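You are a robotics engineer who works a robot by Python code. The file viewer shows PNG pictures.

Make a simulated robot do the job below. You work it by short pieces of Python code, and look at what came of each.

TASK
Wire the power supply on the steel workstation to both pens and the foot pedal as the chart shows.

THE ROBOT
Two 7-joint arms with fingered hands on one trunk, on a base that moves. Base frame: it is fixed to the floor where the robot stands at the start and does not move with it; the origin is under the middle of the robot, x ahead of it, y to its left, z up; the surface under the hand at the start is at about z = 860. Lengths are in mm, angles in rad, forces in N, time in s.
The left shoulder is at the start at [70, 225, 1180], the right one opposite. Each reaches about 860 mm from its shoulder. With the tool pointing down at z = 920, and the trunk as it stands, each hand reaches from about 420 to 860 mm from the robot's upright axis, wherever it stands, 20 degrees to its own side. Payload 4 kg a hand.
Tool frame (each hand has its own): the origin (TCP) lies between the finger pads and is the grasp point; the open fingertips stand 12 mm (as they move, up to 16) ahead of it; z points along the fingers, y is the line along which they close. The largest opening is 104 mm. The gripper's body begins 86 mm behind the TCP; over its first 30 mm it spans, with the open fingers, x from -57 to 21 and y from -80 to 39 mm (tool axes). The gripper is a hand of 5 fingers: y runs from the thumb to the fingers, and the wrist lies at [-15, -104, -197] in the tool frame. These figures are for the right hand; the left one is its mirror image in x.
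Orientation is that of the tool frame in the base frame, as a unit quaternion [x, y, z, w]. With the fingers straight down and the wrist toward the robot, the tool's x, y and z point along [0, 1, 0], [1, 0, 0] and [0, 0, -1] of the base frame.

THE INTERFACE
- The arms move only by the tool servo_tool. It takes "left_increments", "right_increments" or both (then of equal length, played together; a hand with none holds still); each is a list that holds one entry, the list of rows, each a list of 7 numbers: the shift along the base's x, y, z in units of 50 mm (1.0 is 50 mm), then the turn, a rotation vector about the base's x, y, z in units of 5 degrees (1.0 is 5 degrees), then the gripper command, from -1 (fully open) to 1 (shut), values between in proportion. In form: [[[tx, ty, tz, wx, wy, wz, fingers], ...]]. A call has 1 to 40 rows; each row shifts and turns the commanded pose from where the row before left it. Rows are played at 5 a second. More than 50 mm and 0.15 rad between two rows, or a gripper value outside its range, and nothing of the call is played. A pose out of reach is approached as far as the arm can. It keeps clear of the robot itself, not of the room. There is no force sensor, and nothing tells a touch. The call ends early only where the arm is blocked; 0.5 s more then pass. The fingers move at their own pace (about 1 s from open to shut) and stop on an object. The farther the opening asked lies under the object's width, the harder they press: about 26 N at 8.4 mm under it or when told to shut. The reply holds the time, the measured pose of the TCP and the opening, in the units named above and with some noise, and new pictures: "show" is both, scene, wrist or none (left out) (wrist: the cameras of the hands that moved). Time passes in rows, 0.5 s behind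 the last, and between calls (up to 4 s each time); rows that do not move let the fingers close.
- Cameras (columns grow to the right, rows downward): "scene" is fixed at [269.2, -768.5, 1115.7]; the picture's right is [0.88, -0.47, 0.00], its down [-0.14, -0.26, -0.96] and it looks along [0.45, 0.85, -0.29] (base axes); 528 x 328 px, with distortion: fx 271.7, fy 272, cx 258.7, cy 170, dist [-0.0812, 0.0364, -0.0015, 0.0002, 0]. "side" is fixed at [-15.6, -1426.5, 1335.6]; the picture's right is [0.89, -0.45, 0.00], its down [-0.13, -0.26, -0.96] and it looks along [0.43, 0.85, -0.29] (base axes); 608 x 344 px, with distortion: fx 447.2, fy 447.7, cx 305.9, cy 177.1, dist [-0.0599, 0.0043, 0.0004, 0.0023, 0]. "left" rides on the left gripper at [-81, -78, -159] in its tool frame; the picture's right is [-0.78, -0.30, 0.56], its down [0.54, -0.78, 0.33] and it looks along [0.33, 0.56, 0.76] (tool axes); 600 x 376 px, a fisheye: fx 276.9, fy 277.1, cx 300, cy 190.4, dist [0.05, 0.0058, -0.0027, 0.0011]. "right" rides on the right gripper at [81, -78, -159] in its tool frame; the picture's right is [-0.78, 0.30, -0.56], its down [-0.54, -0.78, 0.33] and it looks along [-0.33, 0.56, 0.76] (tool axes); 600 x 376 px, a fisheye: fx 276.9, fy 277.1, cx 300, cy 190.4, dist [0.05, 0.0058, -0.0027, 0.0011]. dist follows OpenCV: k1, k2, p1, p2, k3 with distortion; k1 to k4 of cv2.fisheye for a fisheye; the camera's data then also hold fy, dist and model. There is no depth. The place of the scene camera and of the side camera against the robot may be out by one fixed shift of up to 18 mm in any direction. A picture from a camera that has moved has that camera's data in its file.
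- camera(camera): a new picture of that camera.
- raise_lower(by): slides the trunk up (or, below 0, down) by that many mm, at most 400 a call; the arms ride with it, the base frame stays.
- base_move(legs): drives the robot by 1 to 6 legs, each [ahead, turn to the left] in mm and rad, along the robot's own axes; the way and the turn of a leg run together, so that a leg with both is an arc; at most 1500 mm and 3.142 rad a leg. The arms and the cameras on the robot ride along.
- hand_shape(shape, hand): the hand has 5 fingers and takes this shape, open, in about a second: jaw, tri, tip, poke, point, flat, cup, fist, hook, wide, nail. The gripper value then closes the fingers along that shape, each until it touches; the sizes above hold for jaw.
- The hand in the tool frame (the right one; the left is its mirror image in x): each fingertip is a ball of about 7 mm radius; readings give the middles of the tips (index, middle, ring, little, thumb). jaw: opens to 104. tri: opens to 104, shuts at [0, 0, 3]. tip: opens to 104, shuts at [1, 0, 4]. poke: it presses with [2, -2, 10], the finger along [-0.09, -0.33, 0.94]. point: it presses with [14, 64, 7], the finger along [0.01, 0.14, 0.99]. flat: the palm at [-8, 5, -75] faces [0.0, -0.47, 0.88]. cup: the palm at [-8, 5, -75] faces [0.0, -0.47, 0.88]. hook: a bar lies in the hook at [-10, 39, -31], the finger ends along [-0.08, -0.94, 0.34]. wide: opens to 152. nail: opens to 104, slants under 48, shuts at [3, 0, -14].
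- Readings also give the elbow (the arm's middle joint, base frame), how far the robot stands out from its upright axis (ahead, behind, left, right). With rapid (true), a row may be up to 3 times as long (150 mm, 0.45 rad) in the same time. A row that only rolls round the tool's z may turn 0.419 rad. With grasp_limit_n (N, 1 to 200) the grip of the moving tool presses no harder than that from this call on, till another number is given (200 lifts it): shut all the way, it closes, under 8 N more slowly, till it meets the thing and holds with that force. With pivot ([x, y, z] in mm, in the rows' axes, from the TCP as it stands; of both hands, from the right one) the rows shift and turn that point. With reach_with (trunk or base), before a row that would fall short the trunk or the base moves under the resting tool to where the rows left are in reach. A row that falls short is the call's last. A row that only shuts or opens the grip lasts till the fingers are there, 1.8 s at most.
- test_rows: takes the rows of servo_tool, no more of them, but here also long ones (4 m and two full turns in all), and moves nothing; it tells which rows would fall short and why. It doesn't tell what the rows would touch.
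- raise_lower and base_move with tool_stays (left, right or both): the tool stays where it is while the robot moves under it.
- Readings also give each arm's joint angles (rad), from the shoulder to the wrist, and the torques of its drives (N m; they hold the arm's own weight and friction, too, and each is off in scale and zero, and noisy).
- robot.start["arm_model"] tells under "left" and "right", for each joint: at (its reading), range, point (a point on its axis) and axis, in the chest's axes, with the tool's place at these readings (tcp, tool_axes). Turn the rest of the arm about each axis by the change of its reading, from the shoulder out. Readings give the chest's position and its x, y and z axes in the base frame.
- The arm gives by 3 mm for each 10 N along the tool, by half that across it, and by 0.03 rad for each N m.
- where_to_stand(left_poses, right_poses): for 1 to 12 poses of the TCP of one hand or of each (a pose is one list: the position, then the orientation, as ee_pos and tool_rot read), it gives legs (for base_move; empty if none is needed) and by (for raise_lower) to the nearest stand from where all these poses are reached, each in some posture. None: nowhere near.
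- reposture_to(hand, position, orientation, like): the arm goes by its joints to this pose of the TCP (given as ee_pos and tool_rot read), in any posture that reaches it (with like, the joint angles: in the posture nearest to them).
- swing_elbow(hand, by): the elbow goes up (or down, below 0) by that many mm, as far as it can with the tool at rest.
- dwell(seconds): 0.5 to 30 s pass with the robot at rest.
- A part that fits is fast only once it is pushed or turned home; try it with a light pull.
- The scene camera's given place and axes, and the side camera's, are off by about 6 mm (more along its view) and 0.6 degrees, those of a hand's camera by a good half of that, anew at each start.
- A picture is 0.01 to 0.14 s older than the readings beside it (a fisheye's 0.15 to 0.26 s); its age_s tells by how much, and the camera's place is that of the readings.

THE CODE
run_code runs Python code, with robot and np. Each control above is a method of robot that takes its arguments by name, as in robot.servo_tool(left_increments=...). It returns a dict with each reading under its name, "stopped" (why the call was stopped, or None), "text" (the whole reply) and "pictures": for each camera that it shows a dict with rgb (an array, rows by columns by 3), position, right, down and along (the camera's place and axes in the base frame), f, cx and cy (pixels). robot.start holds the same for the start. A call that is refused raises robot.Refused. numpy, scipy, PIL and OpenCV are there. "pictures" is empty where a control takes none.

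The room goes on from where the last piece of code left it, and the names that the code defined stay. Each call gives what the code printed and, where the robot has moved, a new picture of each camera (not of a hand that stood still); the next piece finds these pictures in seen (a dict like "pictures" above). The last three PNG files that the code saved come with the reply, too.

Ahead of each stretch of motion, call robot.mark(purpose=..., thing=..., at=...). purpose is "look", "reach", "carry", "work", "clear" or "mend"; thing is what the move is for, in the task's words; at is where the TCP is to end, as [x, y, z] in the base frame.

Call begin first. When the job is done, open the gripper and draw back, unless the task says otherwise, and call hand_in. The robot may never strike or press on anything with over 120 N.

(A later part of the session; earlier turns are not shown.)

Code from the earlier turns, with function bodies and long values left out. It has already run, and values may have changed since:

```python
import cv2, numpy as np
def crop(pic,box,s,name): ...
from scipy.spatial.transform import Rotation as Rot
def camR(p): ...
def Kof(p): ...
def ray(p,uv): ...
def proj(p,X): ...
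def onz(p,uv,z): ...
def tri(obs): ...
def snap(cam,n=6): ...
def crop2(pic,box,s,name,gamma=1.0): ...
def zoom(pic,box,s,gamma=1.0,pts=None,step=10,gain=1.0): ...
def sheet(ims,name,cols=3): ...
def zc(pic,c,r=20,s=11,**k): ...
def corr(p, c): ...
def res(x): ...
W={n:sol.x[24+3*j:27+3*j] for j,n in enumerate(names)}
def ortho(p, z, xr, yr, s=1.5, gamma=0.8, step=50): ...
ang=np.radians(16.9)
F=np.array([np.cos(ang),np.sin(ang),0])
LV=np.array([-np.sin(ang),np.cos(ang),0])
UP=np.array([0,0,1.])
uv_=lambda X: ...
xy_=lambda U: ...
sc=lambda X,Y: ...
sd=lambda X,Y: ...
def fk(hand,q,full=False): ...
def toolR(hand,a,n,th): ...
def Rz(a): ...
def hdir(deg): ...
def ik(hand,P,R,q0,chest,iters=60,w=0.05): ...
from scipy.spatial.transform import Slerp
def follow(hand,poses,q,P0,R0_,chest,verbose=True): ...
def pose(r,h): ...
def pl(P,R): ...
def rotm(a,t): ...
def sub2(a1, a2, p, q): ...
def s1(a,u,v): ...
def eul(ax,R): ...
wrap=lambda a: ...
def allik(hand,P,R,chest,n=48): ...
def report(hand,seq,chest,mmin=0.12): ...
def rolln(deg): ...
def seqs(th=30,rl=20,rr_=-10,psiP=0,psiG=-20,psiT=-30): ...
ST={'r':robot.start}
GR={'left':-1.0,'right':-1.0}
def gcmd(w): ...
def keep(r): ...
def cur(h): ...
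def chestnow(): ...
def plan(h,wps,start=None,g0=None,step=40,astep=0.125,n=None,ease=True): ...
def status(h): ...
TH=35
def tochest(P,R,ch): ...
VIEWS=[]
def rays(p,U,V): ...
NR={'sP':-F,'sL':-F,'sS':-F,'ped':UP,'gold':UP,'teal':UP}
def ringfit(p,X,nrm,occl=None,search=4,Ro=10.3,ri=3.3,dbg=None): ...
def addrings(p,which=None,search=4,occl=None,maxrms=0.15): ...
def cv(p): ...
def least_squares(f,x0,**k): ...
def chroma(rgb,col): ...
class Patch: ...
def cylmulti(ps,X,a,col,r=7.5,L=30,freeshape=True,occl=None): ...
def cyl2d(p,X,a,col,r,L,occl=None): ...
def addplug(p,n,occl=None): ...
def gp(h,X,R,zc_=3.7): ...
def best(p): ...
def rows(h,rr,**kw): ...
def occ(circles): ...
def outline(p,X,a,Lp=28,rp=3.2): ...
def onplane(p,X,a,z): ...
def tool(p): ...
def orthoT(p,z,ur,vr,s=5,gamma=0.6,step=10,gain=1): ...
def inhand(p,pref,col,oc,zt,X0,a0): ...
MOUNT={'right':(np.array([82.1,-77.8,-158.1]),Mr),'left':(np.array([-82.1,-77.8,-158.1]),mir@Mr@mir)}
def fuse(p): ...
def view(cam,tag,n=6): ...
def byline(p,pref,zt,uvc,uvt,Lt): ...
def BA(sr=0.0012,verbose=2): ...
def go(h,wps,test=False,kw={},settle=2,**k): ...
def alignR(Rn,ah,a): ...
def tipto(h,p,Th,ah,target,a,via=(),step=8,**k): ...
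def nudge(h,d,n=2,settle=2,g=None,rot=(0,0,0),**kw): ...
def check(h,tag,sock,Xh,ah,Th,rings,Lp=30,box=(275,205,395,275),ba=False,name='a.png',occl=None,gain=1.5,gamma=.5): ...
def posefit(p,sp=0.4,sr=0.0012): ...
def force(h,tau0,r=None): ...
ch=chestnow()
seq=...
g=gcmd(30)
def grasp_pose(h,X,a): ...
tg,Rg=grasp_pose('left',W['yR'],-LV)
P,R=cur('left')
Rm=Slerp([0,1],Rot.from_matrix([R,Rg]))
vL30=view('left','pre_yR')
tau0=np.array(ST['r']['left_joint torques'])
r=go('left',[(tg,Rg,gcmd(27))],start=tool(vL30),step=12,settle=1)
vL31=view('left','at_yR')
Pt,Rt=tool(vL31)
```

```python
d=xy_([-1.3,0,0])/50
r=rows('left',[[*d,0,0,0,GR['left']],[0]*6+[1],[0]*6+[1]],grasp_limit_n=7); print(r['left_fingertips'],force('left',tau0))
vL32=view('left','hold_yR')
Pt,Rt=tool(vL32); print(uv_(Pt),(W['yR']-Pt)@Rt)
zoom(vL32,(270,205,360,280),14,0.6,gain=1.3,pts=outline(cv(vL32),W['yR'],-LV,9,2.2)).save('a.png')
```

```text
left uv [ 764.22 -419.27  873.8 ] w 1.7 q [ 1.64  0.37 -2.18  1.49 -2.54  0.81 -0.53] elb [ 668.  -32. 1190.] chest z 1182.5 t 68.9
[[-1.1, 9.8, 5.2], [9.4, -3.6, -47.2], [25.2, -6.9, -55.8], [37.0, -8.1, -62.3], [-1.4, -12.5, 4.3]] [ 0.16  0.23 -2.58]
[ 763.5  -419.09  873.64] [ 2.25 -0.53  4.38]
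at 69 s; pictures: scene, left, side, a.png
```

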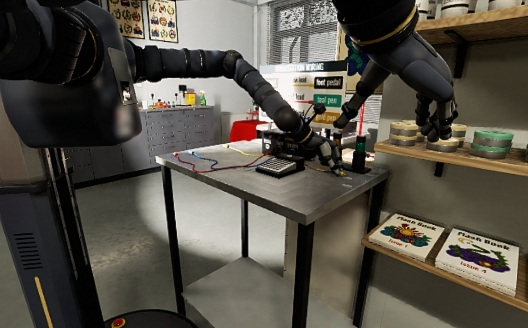

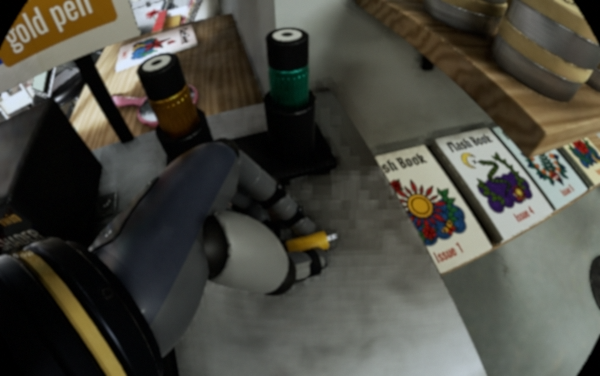

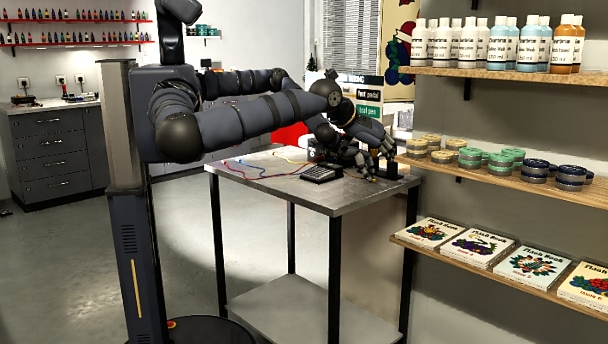

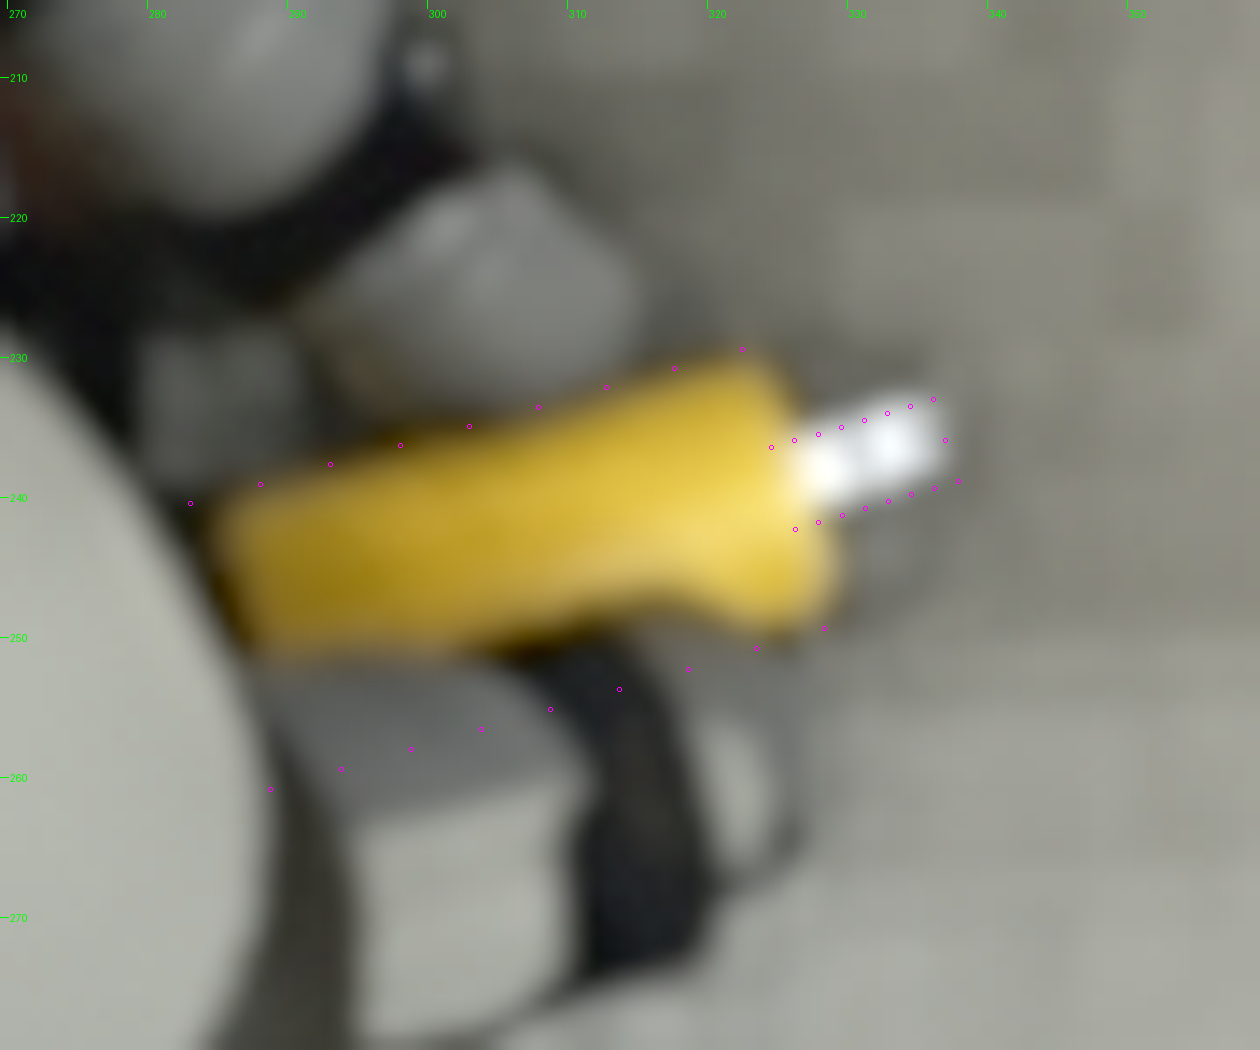

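```python
robot.mark(purpose='carry',thing='yellow cord short plug to foot pedal',at=[float(v) for v in W['ped']+20*UP])
P,R=cur('left')
r=go('left',[(P+[0,0,25],None,None,15),(P+xy_([-15,15,70]),None,None,25)],kw=dict(grasp_limit_n=20),settle=3)
print(r['left_fingertips'])
def ringfitP(p,n,**k): return ringfit(p,W[n],NR[n],**k)
_rf=ringfit
def addrings(p,which=None,search=4,occl=None,maxrms=0.15):
    p.setdefault('obs',{})
    for n in (NR if which is None else which):
        pc=cv(p); oc_=occl; Ro=10.3
        if n in('gold','teal'):
            Ro=9.8
            def oc_(u,v,n=n,pc=pc):
                d=rays(pc,u.astype(float),v.astype(float)); o=pc['position']; Q=o+d*((W[n][2]-o[2])/d[...,2])[...,None]-W[n]
                m=np.hypot(Q[...,0],Q[...,1])>13.5
                return m|occl(u,v) if occl else m
        f=ringfit(pc,W[n],NR[n],search=search if n not in('gold','teal') else 2,occl=oc_,Ro=Ro)
        if f:
            good=f['rms']<maxrms
            print(p['cam'],p['tag'],n,f['uv'],f['uv']-proj(pc,W[n]),'rms %.3f'%f['rms'],'' if good else 'REJ')
            if good: p['obs'][n]=f['uv']
vL33=view('left','lift_yR'); addrings(vL33,['gold','teal']); posefit(vL33)
vR10=view('right','park4'); addrings(vR10,['ped','teal']); posefit(vR10)
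Xh0=(W['yR']-tool(vL32)[0])@tool(vL32)[1]; ah0=-LV@tool(vL32)[1]
Pt,Rt=tool(vL33)
zoom(vL33,(270,205,360,280),14,0.6,gain=1.3,pts=outline(cv(vL33),Pt+Rt@Xh0,Rt@ah0,9,2.2)).save('a.png')
c=proj(cv(vR10),Pt+Rt@(Xh0+ah0*5)); zoom(vR10,(c[0]-22,c[1]-16,c[0]+22,c[1]+16),26,0.6,gain=1.3,step=5,pts=outline(cv(vR10),Pt+Rt@Xh0,Rt@ah0,9,2.2)).save('b.png')
```

```text
left uv [ 748.31 -402.83  939.5 ] w 5.9 q [ 1.8   0.44 -2.17  1.67 -2.42  0.89 -0.58] elb [ 670.   -7. 1242.] chest z 1182.3 t 70.8
  miss [-0.91  1.43 -4.3 ] 
[[-3.6, 8.7, 3.8], [8.7, -2.1, -58.6], [25.3, -4.5, -65.9], [37.2, -4.5, -71.3], [-1.1, -11.7, 2.6]]
left lift_yR gold [204.98 120.89] [-0.   0.5] rms 0.133 
left lift_yR teal [304.08  98.95] [-0.31  0.6 ] rms 0.086 
dv [ 0.01 -0.19  0.46] [ 0.   -0.03 -0.01] cost 1.3
right park4 ped [ 34.09 219.29] [0.5 0.2] rms 0.032 
right park4 teal [ 92.99 111.39] [0.72 0.14] rms 0.034 
dv [0.17 0.35 0.21] [ 0.06 -0.05  0.05] cost 2.5
at 71 s; pictures: scene, left, side, a.png, b.png
```

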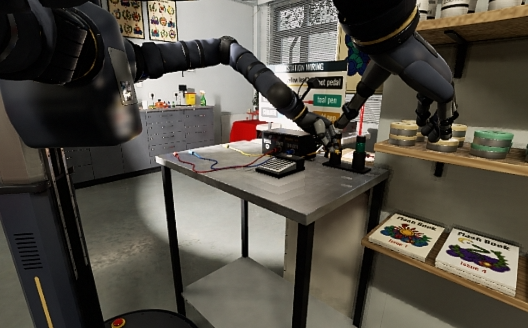

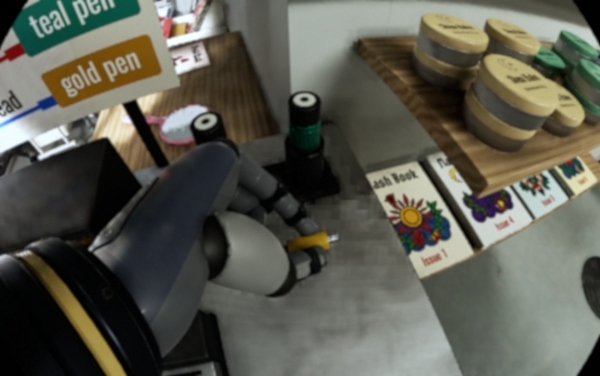

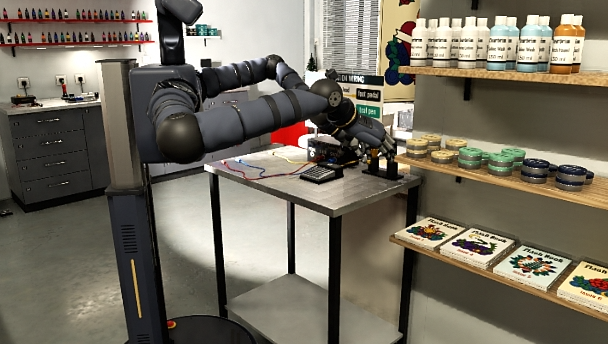

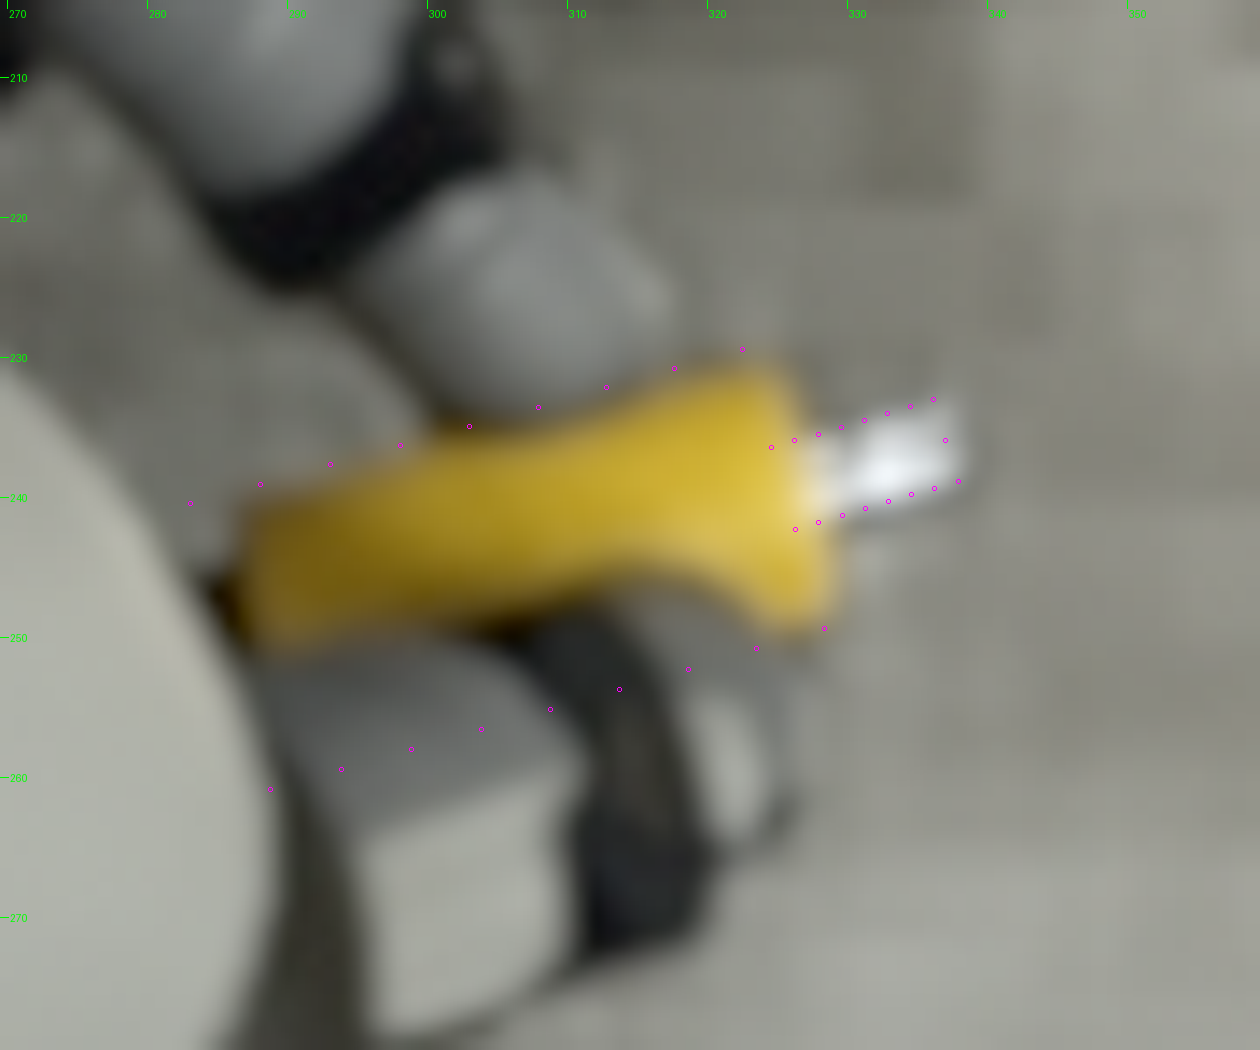

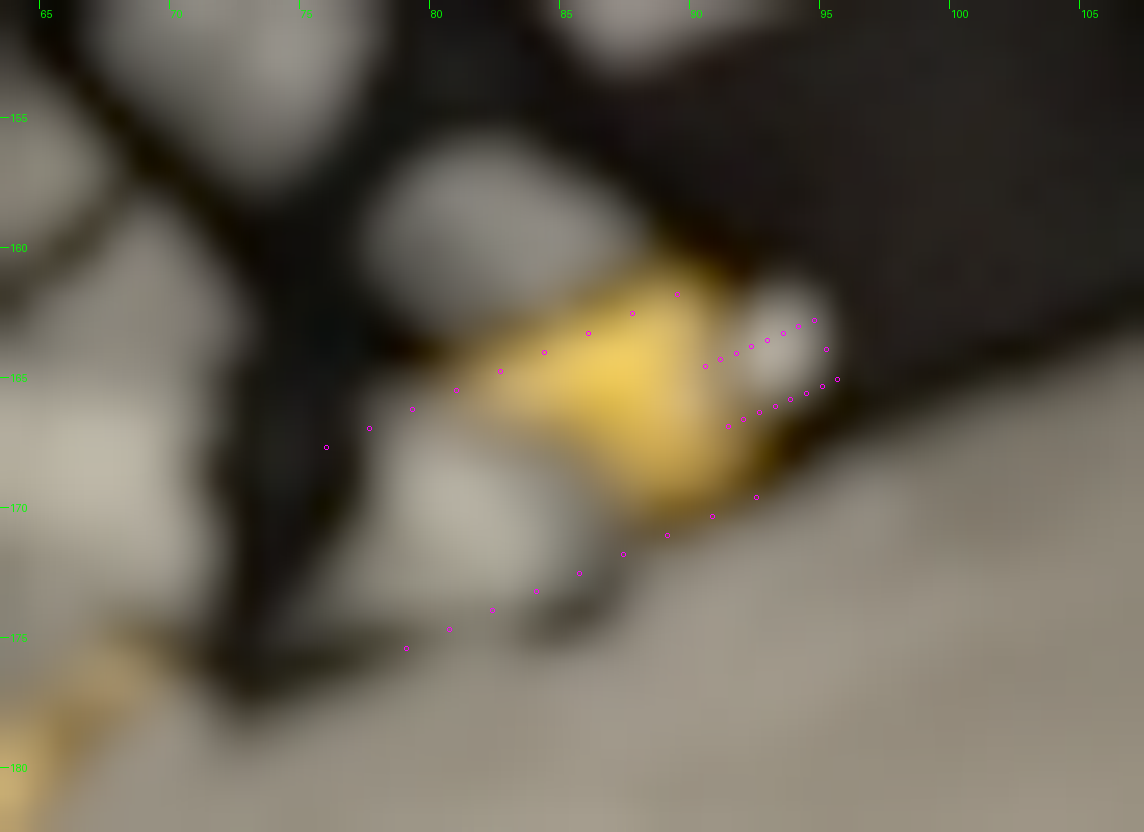

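```python
Pt,Rt=tool(vL33)
A,e1=tri([(cv(vL33),(326.3,239.7)),(cv(vR10),(90.6,164.9))]); B,e2=tri([(cv(vL33),(337.8,236.7)),(cv(vR10),(94.7,163.4))])
print((A-Pt)@Rt,(B-Pt)@Rt,e1,e2,np.linalg.norm(B-A))
Xh,ah,Th=byline(vL33,vL32,W['yR'][2],(307.2,244.8),(337.8,236.7),24); print(Xh,ah,Th,Xh+ah*14.75)
dT=0.7*(((A-Pt)@Rt-Xh-ah*14.75)+((B-Pt)@Rt-Th))/2; print(dT); Xh=Xh+dT; Th=Th+dT
PSI=35
Rp=alignR(toolR('left',-UP,hdir(PSI),TH),ah,-UP); Pw=W['ped']+14*UP-Rp@Th
P,R=tool(vL33); Rm=Slerp([0,1],Rot.from_matrix([R,Rp]))
wps=[(xy_([725,-355,975]),Rm(.35).as_matrix(),None),(xy_([712,-295,980]),Rm(.8).as_matrix(),None),(Pw+[0,0,22],Rp,None),(Pw,Rp,None,12)]
go('left',wps,start=(P,R),test=True)
for (p_,R_,*_) in wps: print(uv_(p_),'cam',uv_(p_+R_@MOUNT['left'][0]),'wrist',uv_(p_+R_@[15,-104,-197]))
```

```text
[-11.49  -1.58  11.06] [-18.44  -1.88  16.24] [array([ 0.3, -0.6]), array([-0.1,  0.3])] [array([ 0.2, -0.5]), array([-0.1,  0.2])] 8.673286486375378
len 23.125839216883882 dir [-0.03 -1.    0.  ]
[ 1.49 -0.61  4.92] [-0.82 -0.03  0.58] [-17.38  -1.28  18.27] [-10.55  -1.04  13.43]
[-0.7  -0.39 -1.54]
20 every row is in reach
left fingertips at the last pose, as now bent (base frame): [[764.0, -55.0, 940.0], [727.0, -83.0, 986.0], [728.0, -78.0, 1003.0], [728.0, -75.0, 1016.0], [748.0, -42.0, 941.0]]
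[ 725. -355.  975.] cam [ 601.27 -387.89 1121.28] wrist [ 601.86 -283.12 1146.81]
[ 712. -295.  980.] cam [ 535.54 -346.68 1043.08] wrist [ 545.51 -281.13 1128.12]
[ 709.13 -267.43  965.29] cam [ 519.56 -304.39  987.32] wrist [ 522.77 -266.55 1088.24]
[ 709.13 -267.43  943.29] cam [ 519.56 -304.39  965.32] wrist [ 522.77 -266.55 1066.24]
at 71 s; pictures: scene, side
```

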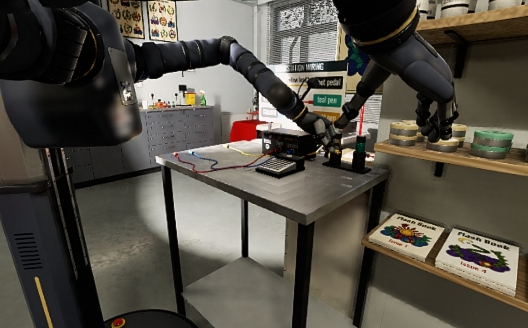

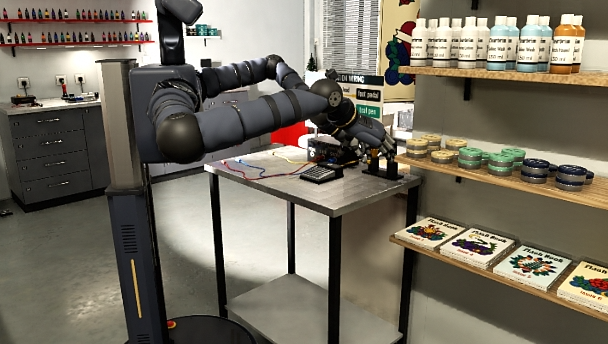

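```python
wps=[(xy_([728,-360,957]),Rm(.35).as_matrix(),None),(xy_([714,-300,960]),Rm(.8).as_matrix(),None),(Pw+[0,0,10],Rp,None),(Pw,Rp,None,10)]
r=go('left',wps,start=(P,R),settle=3); print(r['left_fingertips'])
vL34=check('left','pre_ped','ped',Xh,ah,Th,['ped','sP','gold','teal'],Lp=8.5,box=(275,195,395,275))
tau0=np.array(ST['r']['left_joint torques'])
Pt,Rt=tool(vL34); vs_=view('scene','x'); vd_=view('side','x'); vR11=view('right','park5'); addrings(vR11,['ped','teal']); posefit(vR11); pts=[Pt+Rt@Xh,Pt+Rt@Th,W['ped']]
sheet([zoom(vs_,(268,130,308,165),16,0.6,pts=proj(cv(vs_),pts)),zoom(vd_,(309,138,349,173),16,0.6,pts=proj(cv(vd_),pts)),zoom(vR11,(0,185,60,237),10.6,0.6,pts=proj(cv(vR11),pts))],'b.png',2)
```

```text
left uv [ 709.28 -269.53  942.8 ] w 7.5 q [ 1.87  0.25 -2.29  1.96 -2.43  1.6  -1.91] elb [ 647.  -58. 1263.] chest z 1182.6 t 75.0
  miss [ 0.14 -2.09 -0.49] [ 0.36  0.32 -0.14]
[[-1.3, 10.7, 4.2], [8.7, -2.1, -58.6], [25.3, -4.5, -65.9], [37.2, -4.5, -71.3], [-3.3, -10.8, 2.5]]
left pre_ped ped [360.22 230.23] [ 3.55 -3.31] rms 0.151 
left pre_ped sP [366.9 363.4] [ 2.1  -1.04] rms 0.056 
dv [1.01 1.71 2.61] [-0.02 -0.   -0.07] cost 38.8
tip-socket (if seat unchanged) [ 0.94 -0.18 16.99] axis [-0.    0.01 -1.  ]
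right park5 ped [ 34.33 219.33] [0.83 0.31] rms 0.058 
right park5 teal [ 92.97 111.36] [0.78 0.18] rms 0.050 
dv [0.16 0.44 0.3 ] [ 0.1  -0.03  0.05] cost 3.4
at 75 s; pictures: scene, left, side, a.png, b.png
```

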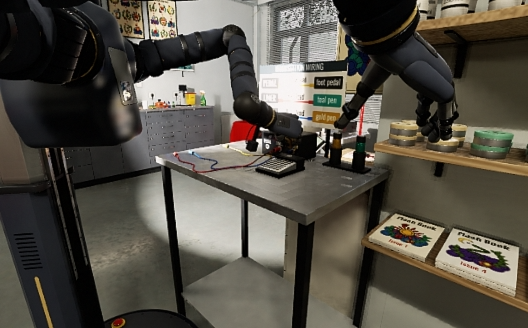

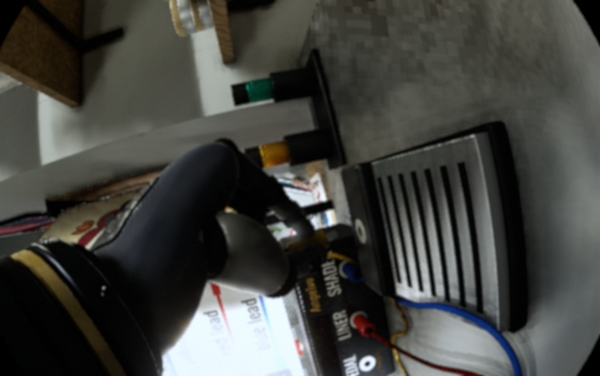

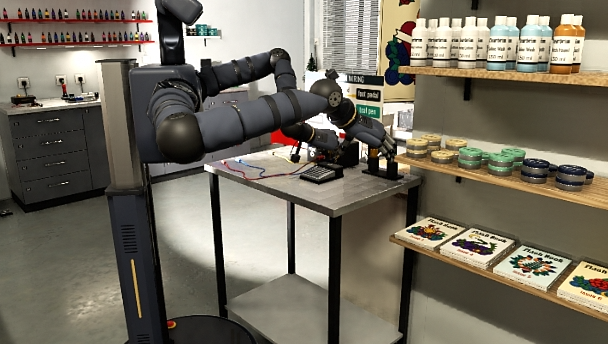

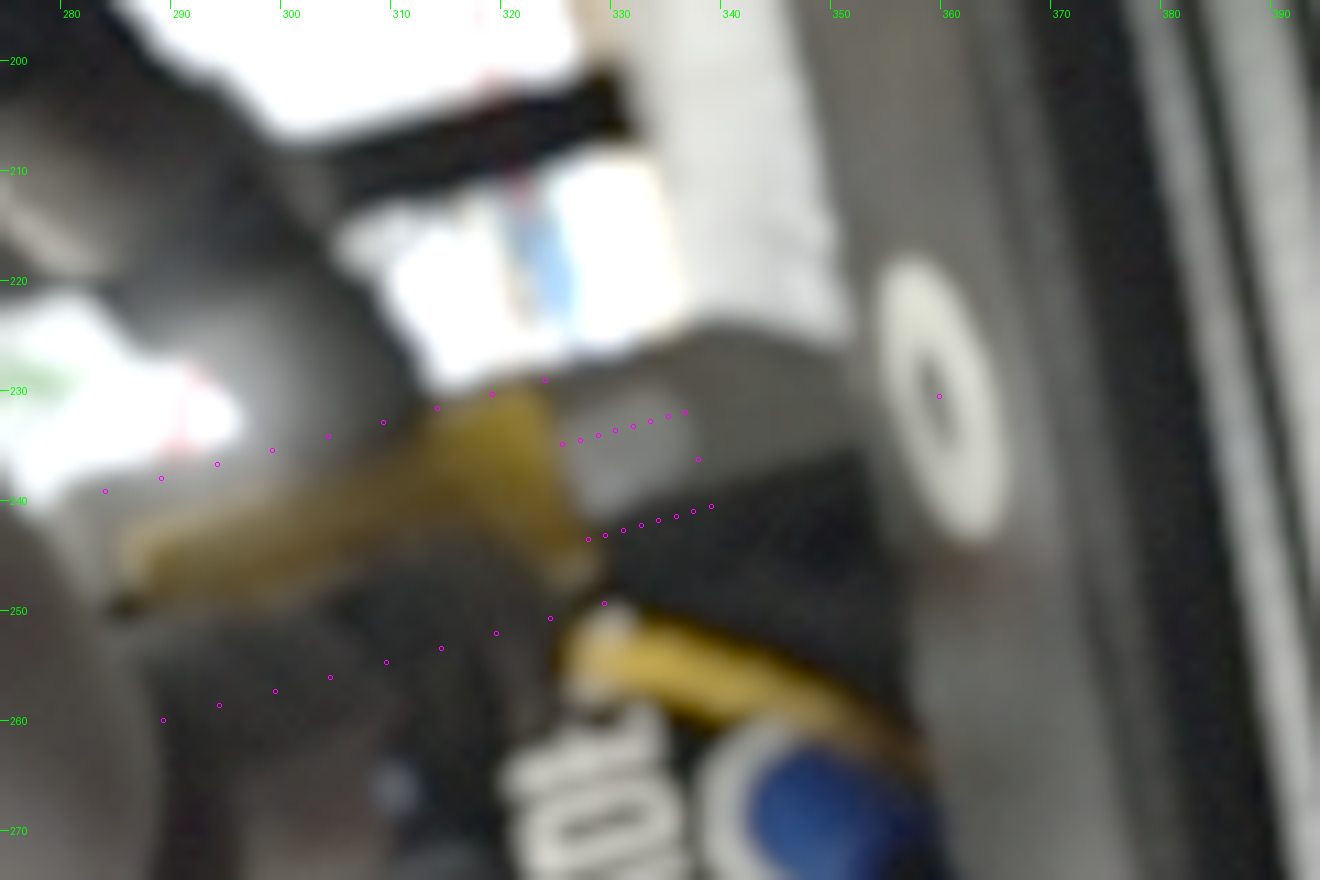

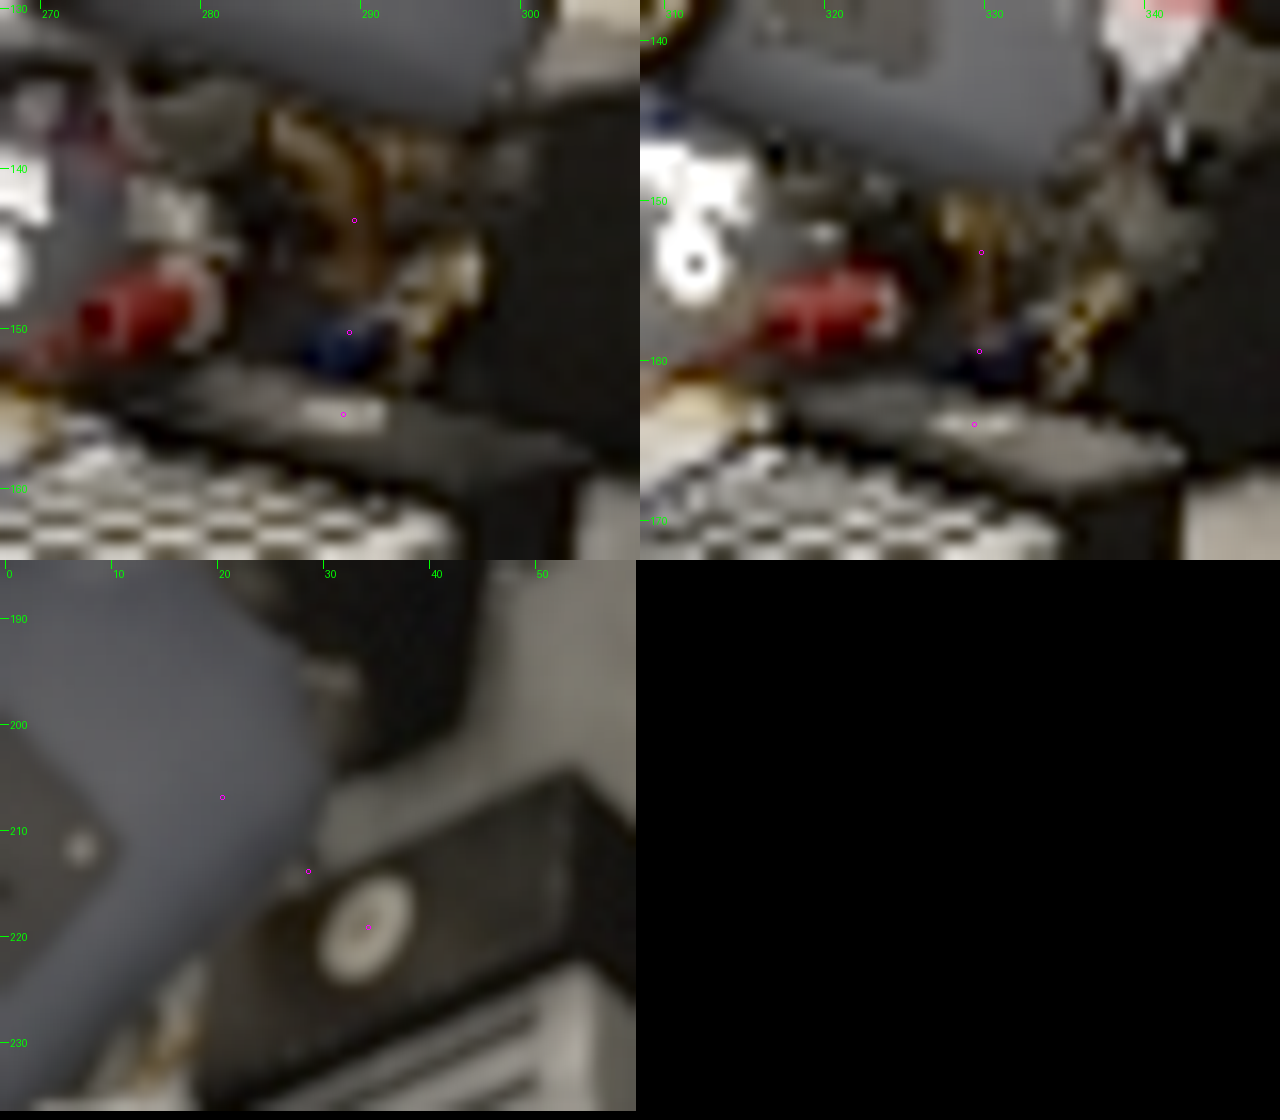

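```python
for p in VIEWS:
    if p['tag'] in('in_L2',): p['obs'].pop('sL',None)
    if p['tag'] in ('in_S1','pre_S3','in_S2','in_S3','in_S4','in_S5','in_S6','pull_S','regrip','regrip2','in_L2','in_L1'): p['obs']={}
    elif p.get('obs') is not None and p['tag'] not in('park1','park2','park3','park4','park5','pre_ped'):
        pc=cv(p); ks=[n for n in('gold','teal') if 8<proj(pc,W[n])[0]<592 and 8<proj(pc,W[n])[1]<368 and (W[n]-pc['position'])@pc['along']>50 and p['tag'] in('start','park0','hover0','hover1','pre_bJ','lift_bJ','lift_rJ','pre_yR','at_yR','lift_yR')]
        for n in ks: p['obs'].pop(n,None)
        if ks: addrings(p,ks,maxrms=0.12)
BA(verbose=8)
```

```text
right start gold [310.99  67.18] [-0.05  0.14] rms 0.044 
right start teal [342.31  85.61] [-0.07  0.03] rms 0.075 
right park0 gold [207.26  66.96] [-0.02  0.02] rms 0.036 
right park0 teal [248.57  62.11] [0.07 0.14] rms 0.032 
left hover0 gold [408.49  50.47] [-0.03  0.05] rms 0.033 
left hover0 teal [451.55  55.74] [-0.07 -0.06] rms 0.063 
left hover1 gold [211.02  85.7 ] [0.02 0.01] rms 0.044 
left hover1 teal [269.18  72.7 ] [ 0.08 -0.23] rms 0.081 
left pre_bJ gold [180.02  16.45] [0.29 0.04] rms 0.112 
left lift_bJ gold [195.31  41.37] [-0.09 -0.48] rms 0.297 REJ
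left lift_bJ teal [262.49  28.58] [0.25 0.12] rms 0.142 REJ
left lift_rJ gold [201.23  26.97] [-0.04  0.19] rms 0.164 REJ
left lift_rJ teal [260.28  15.54] [0.34 0.23] rms 0.102 
left pre_yR gold [171.42  97.66] [0.12 0.11] rms 0.057 
left pre_yR teal [291.23  70.41] [0.04 0.19] rms 0.108 
left at_yR gold [155.72  63.18] [0.04 0.8 ] rms 0.337 REJ
left at_yR teal [287.88  34.89] [-0.39  0.84] rms 0.128 REJ
left lift_yR gold [205.   120.89] [ 0.08 -0.03] rms 0.134 REJ
left lift_yR teal [304.09  98.96] [-0.07  0.08] rms 0.085 
cost 49.9 n 257
right [ 0.51 -0.12  4.15] [0.23 0.01 0.  ]
left [-1.24  0.57  2.42] [-0.27 -0.25 -0.01]
{'bJ': (587.3, -426.0, 866.7), 'gold': (854.9, -352.4, 973.5), 'ped': (711.5, -265.2, 902.2), 'rJ': (526.1, -416.2, 866.7), 'sL': (794.8, -149.9, 895.3), 'sP': (794.7, -87.8, 895.3), 'sS': (794.8, -211.9, 895.3), 'teal': (855.2, -436.2, 973.5), 'yR': (762.7, -420.0, 866.5)}
right park3 [-0.01  0.03 -0.03] [-0.02 -0.01  0.01] {'ped': (0.1, 0.0), 'teal': (-0.0, -0.1), 'yR': (-0.5, 0.4)}
left pre_L [-0.09  0.48 -0.07] [-0.    0.    0.01] {'sP': (0.0, 0.0), 'sL': (-0.0, -0.1)}
left pre_yR [0.25 0.21 0.3 ] [-0.01 -0.01  0.01] {'gold': (0.0, 0.0), 'teal': (-0.0, -0.0)}
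left at_yR [0.4  0.06 0.14] [ 0. -0.  0.] {'yR': (-0.1, -0.3)}
left lift_yR [-0.02 -0.37  0.12] [ 0.01 -0.01 -0.02] {'teal': (0.0, -0.0)}
right park4 [0.06 0.09 0.01] [ 0.   -0.01  0.01] {'ped': (0.0, -0.0), 'teal': (-0.1, 0.0)}
left pre_ped [0.12 0.4  0.05] [-0.09  0.01  0.  ] {'ped': (-0.1, 0.1), 'sP': (0.1, -0.1)}
right park5 [0.06 0.17 0.09] [0.05 0.   0.01] {'ped': (-0.1, -0.1), 'teal': (-0.0, 0.1)}
at 75 s; pictures: none, as the robot has not moved
```

```python
def seat_yR():
    Pt,Rt=tool(vL33)
    A,e1=tri([(cv(vL33),(326.3,239.7)),(cv(vR10),(90.6,164.9))]); B,e2=tri([(cv(vL33),(337.8,236.7)),(cv(vR10),(94.7,163.4))])
    Xh,ah,Th=byline(vL33,vL32,W['yR'][2],(307.2,244.8),(337.8,236.7),24)
    dT=0.7*(((A-Pt)@Rt-Xh-ah*14.75)+((B-Pt)@Rt-Th))/2; print(dT,e1,e2); return Xh+dT,ah,Th+dT
Xh,ah,Th=seat_yR(); print(Xh,ah,Th)
Pt,Rt=tool(vL34); print('tip-socket',uv_(Pt+Rt@Th-W['ped']),uv_(Rt@ah))
big=snap('left',24); big['cam']='left'
ol=outline(cv(vL34),Pt+Rt@Xh,Rt@ah,8.4,2.2)
sheet([zoom(big,(280,218,350,262),18,0.8,gain=3.5,pts=ol,step=5),zoom(vL33,(280,218,350,262),18,0.8,gain=1.3,pts=ol,step=5)],'a.png',1)
pts=[Pt+Rt@(Xh+ah*t) for t in(-15,0,15)]+[Pt+Rt@Th,W['ped']]
vs_=view('scene','x',12); vd_=view('side','x',12)
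sheet([zoom(vs_,(278,134,302,160),26,0.6,gain=1.8,step=5,pts=proj(cv(vs_),pts)),zoom(vd_,(319,143,343,169),26,0.6,gain=1.8,step=5,pts=proj(cv(vd_),pts))],'b.png',2)
```

```text
len 23.09764439191709 dir [-0.03 -1.    0.  ]
[-0.74 -0.41 -1.61] [array([ 0.3, -0.7]), array([-0.1,  0.3])] [array([ 0.3, -0.6]), array([-0.1,  0.2])]
[ 1.92 -0.92  5.28] [-0.82 -0.03  0.58] [-16.93  -1.62  18.62]
tip-socket [ 1.63  0.07 16.91] [-0.01  0.01 -1.  ]
at 75 s; pictures: a.png, b.png
```

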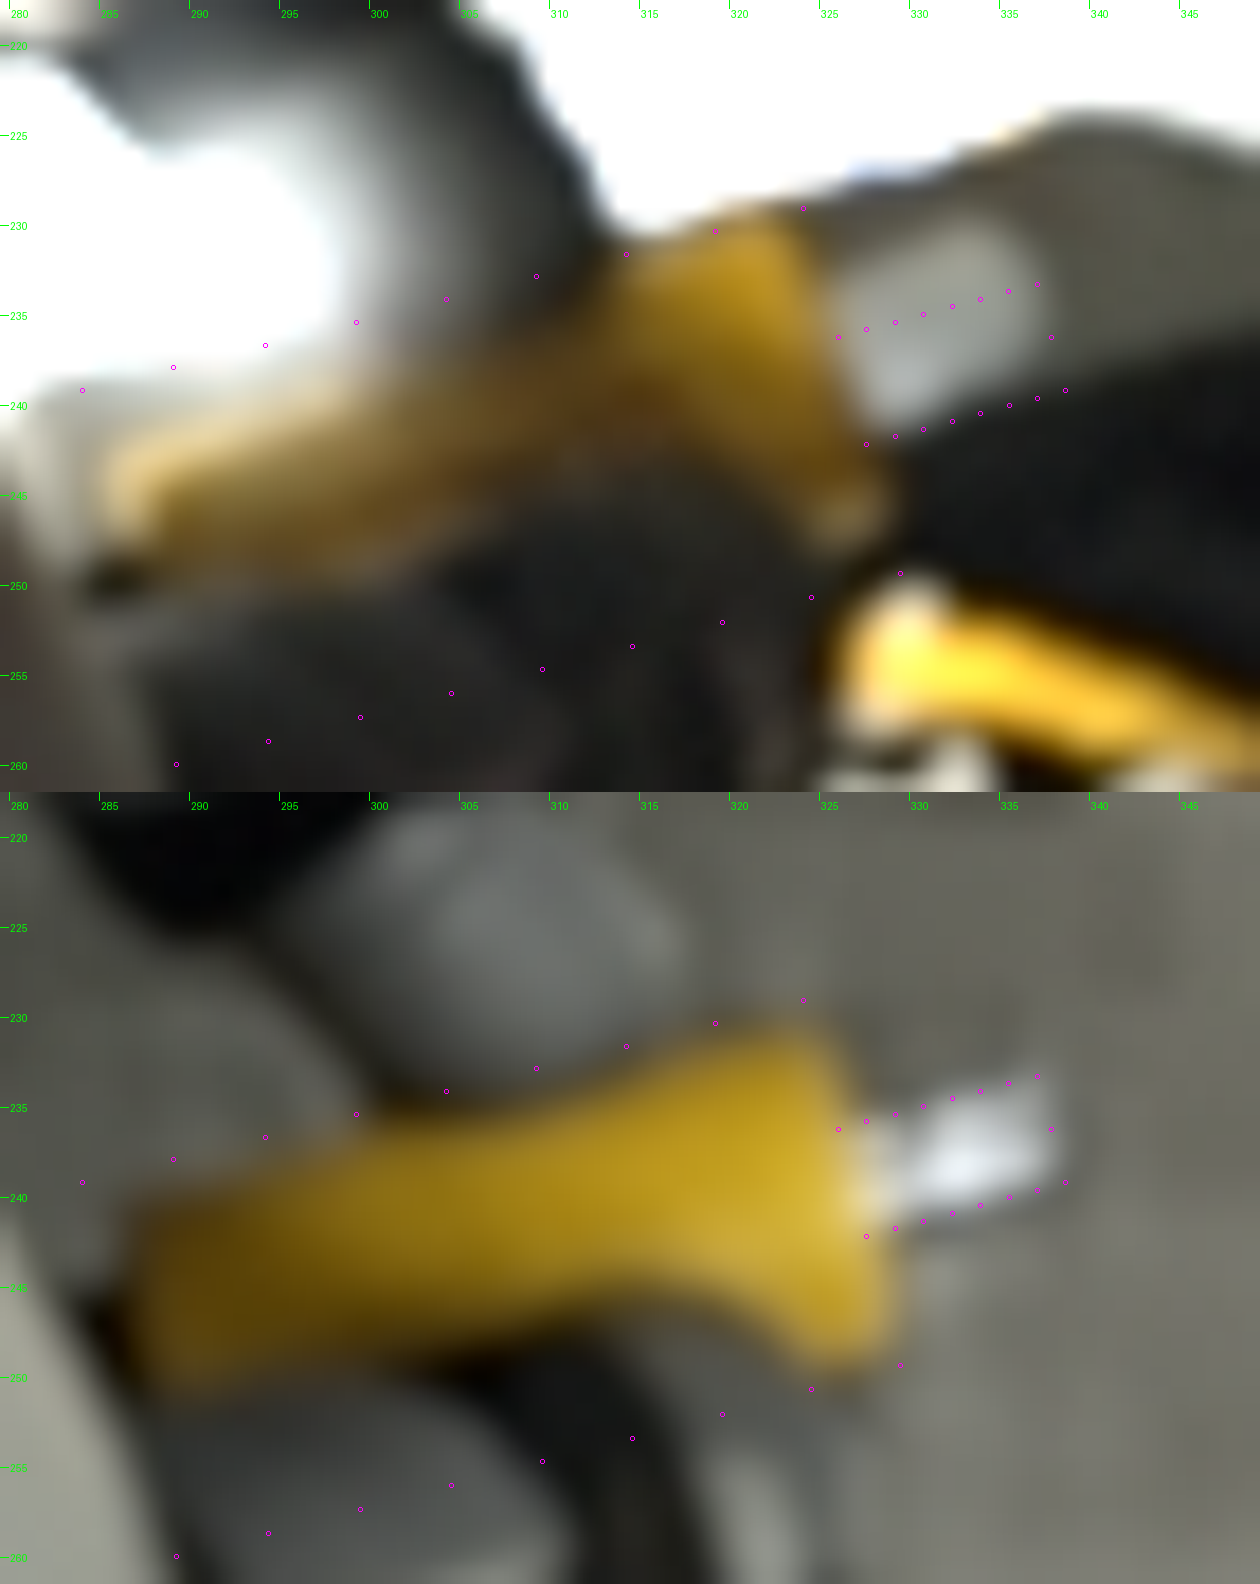

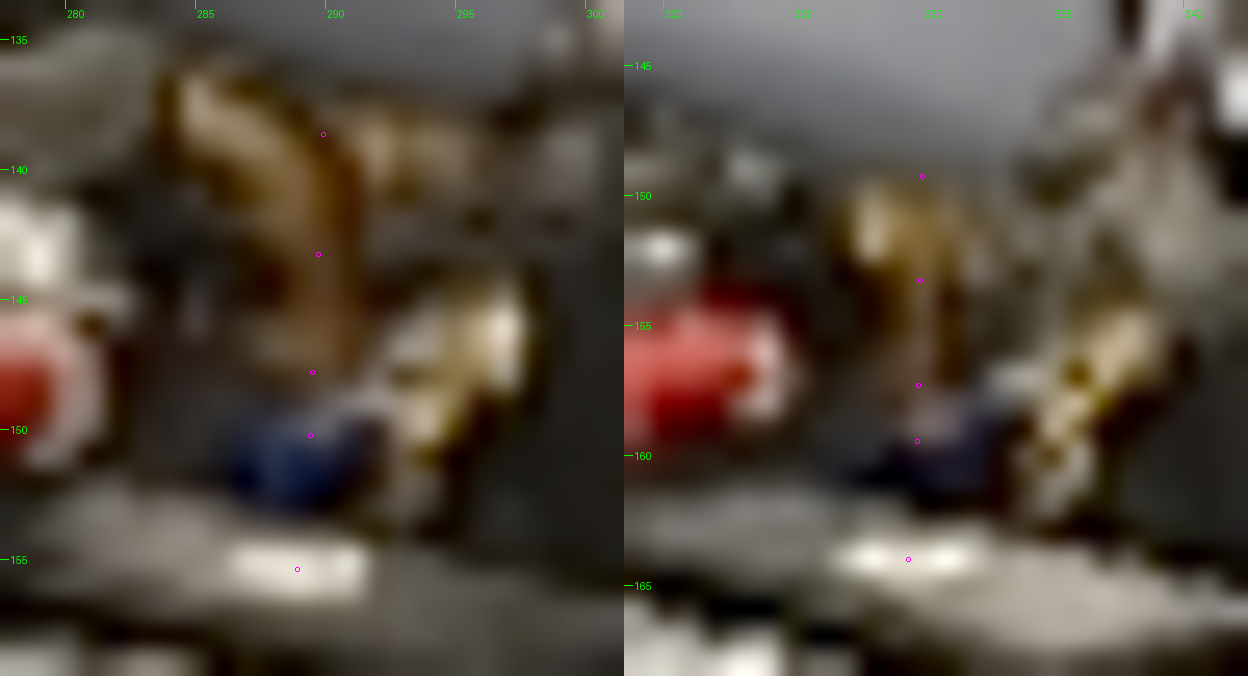

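```python
def reseat(p,Xh,ah,uv_rear,uv_tip,Lt):
    """keep the plane (plug axis, tool y); take the in-plane pose from the picture"""
    Pt,Rt=tool(p); pc=cv(p); n=Rt@np.cross(ah,[0,1,0]); X0=Pt+Rt@Xh; Q=[]
    for uv in (uv_rear,uv_tip):
        o,d=ray(pc,uv); Q.append((o+d*((X0-o)@n)/(d@n)-Pt)@Rt)
    a=(Q[1]-Q[0])/np.linalg.norm(Q[1]-Q[0]); print('turn',np.degrees(np.arccos(a@ah)).round(1)); return Q[1]-a*Lt,a,Q[1]
Xh,ah,Th=reseat(vL34,Xh,ah,(287.5,250.5),(337.0,233.9),23.1); print(Xh,ah,Th)
Pt,Rt=tool(vL34); print('tip-socket',uv_(Pt+Rt@Th-W['ped']),uv_(Rt@ah))
r=tipto('left',vL34,Th,ah,W['ped']+3.5*UP,-UP,step=6,settle=3)
vL35=check('left','pre_ped2','ped',Xh,ah,Th,['ped','sP'],Lp=8.4,box=(280,205,370,270),gain=2.5,gamma=.7,occl=lambda u,v:(abs(v-234)<7)&(u<339)&(u>320))
tau0=np.array(ST['r']['left_joint torques']); print(r['left_fingertips'])
Pt,Rt=tool(vL35); vR12=view('right','park6'); addrings(vR12,['teal','ped']); posefit(vR12); pts=[Pt+Rt@(Xh+ah*14.75),Pt+Rt@Th,W['ped']]
vs_=view('scene','x',12)
sheet([zoom(vR12,(20,205,45,230),26,0.6,gain=1.5,step=5,pts=proj(cv(vR12),pts)),zoom(vs_,(278,137,303,162),26,0.6,gain=1.8,step=5,pts=proj(cv(vs_),pts))],'b.png',2)
```

```text
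turn 4.3
[ 1.83 -0.68  5.34] [-0.82  0.04  0.58] [-17.01   0.34  18.68]
tip-socket [ 2.75 -1.54 16.86] [ 0.04 -0.05 -1.  ]
left uv [ 706.27 -268.09  931.1 ] w 7.3 q [ 1.85  0.24 -2.29  1.93 -2.4   1.57 -1.95] elb [ 648.  -64. 1259.] chest z 1182.6 t 76.6
  miss [-1.18  0.8   0.75] [-0.25 -0.08 -0.04]
left pre_ped2 ped [341.91 231.33] [-0.56  0.41] rms 0.111 
left pre_ped2 sP [360.37 361.92] [-0.36  0.27] rms 0.050 
dv [-0.05 -0.16 -0.45] [-0.01  0.   -0.01] cost 0.8
tip-socket (if seat unchanged) [-0.59  0.51  4.29] axis [ 0.   -0.01 -1.  ]
[[-1.1, 9.1, 3.6], [8.7, -2.1, -58.6], [25.3, -4.5, -65.9], [37.2, -4.5, -71.3], [-1.8, -11.7, 3.0]]
right park6 teal [ 92.97 111.37] [ 0.13 -0.03] rms 0.036 
right park6 ped [ 34.15 219.27] [0.08 0.04] rms 0.133 
dv [0.05 0.09 0.01] [ 0.01 -0.    0.01] cost 0.2
at 77 s; pictures: scene, left, side, a.png, b.png
```

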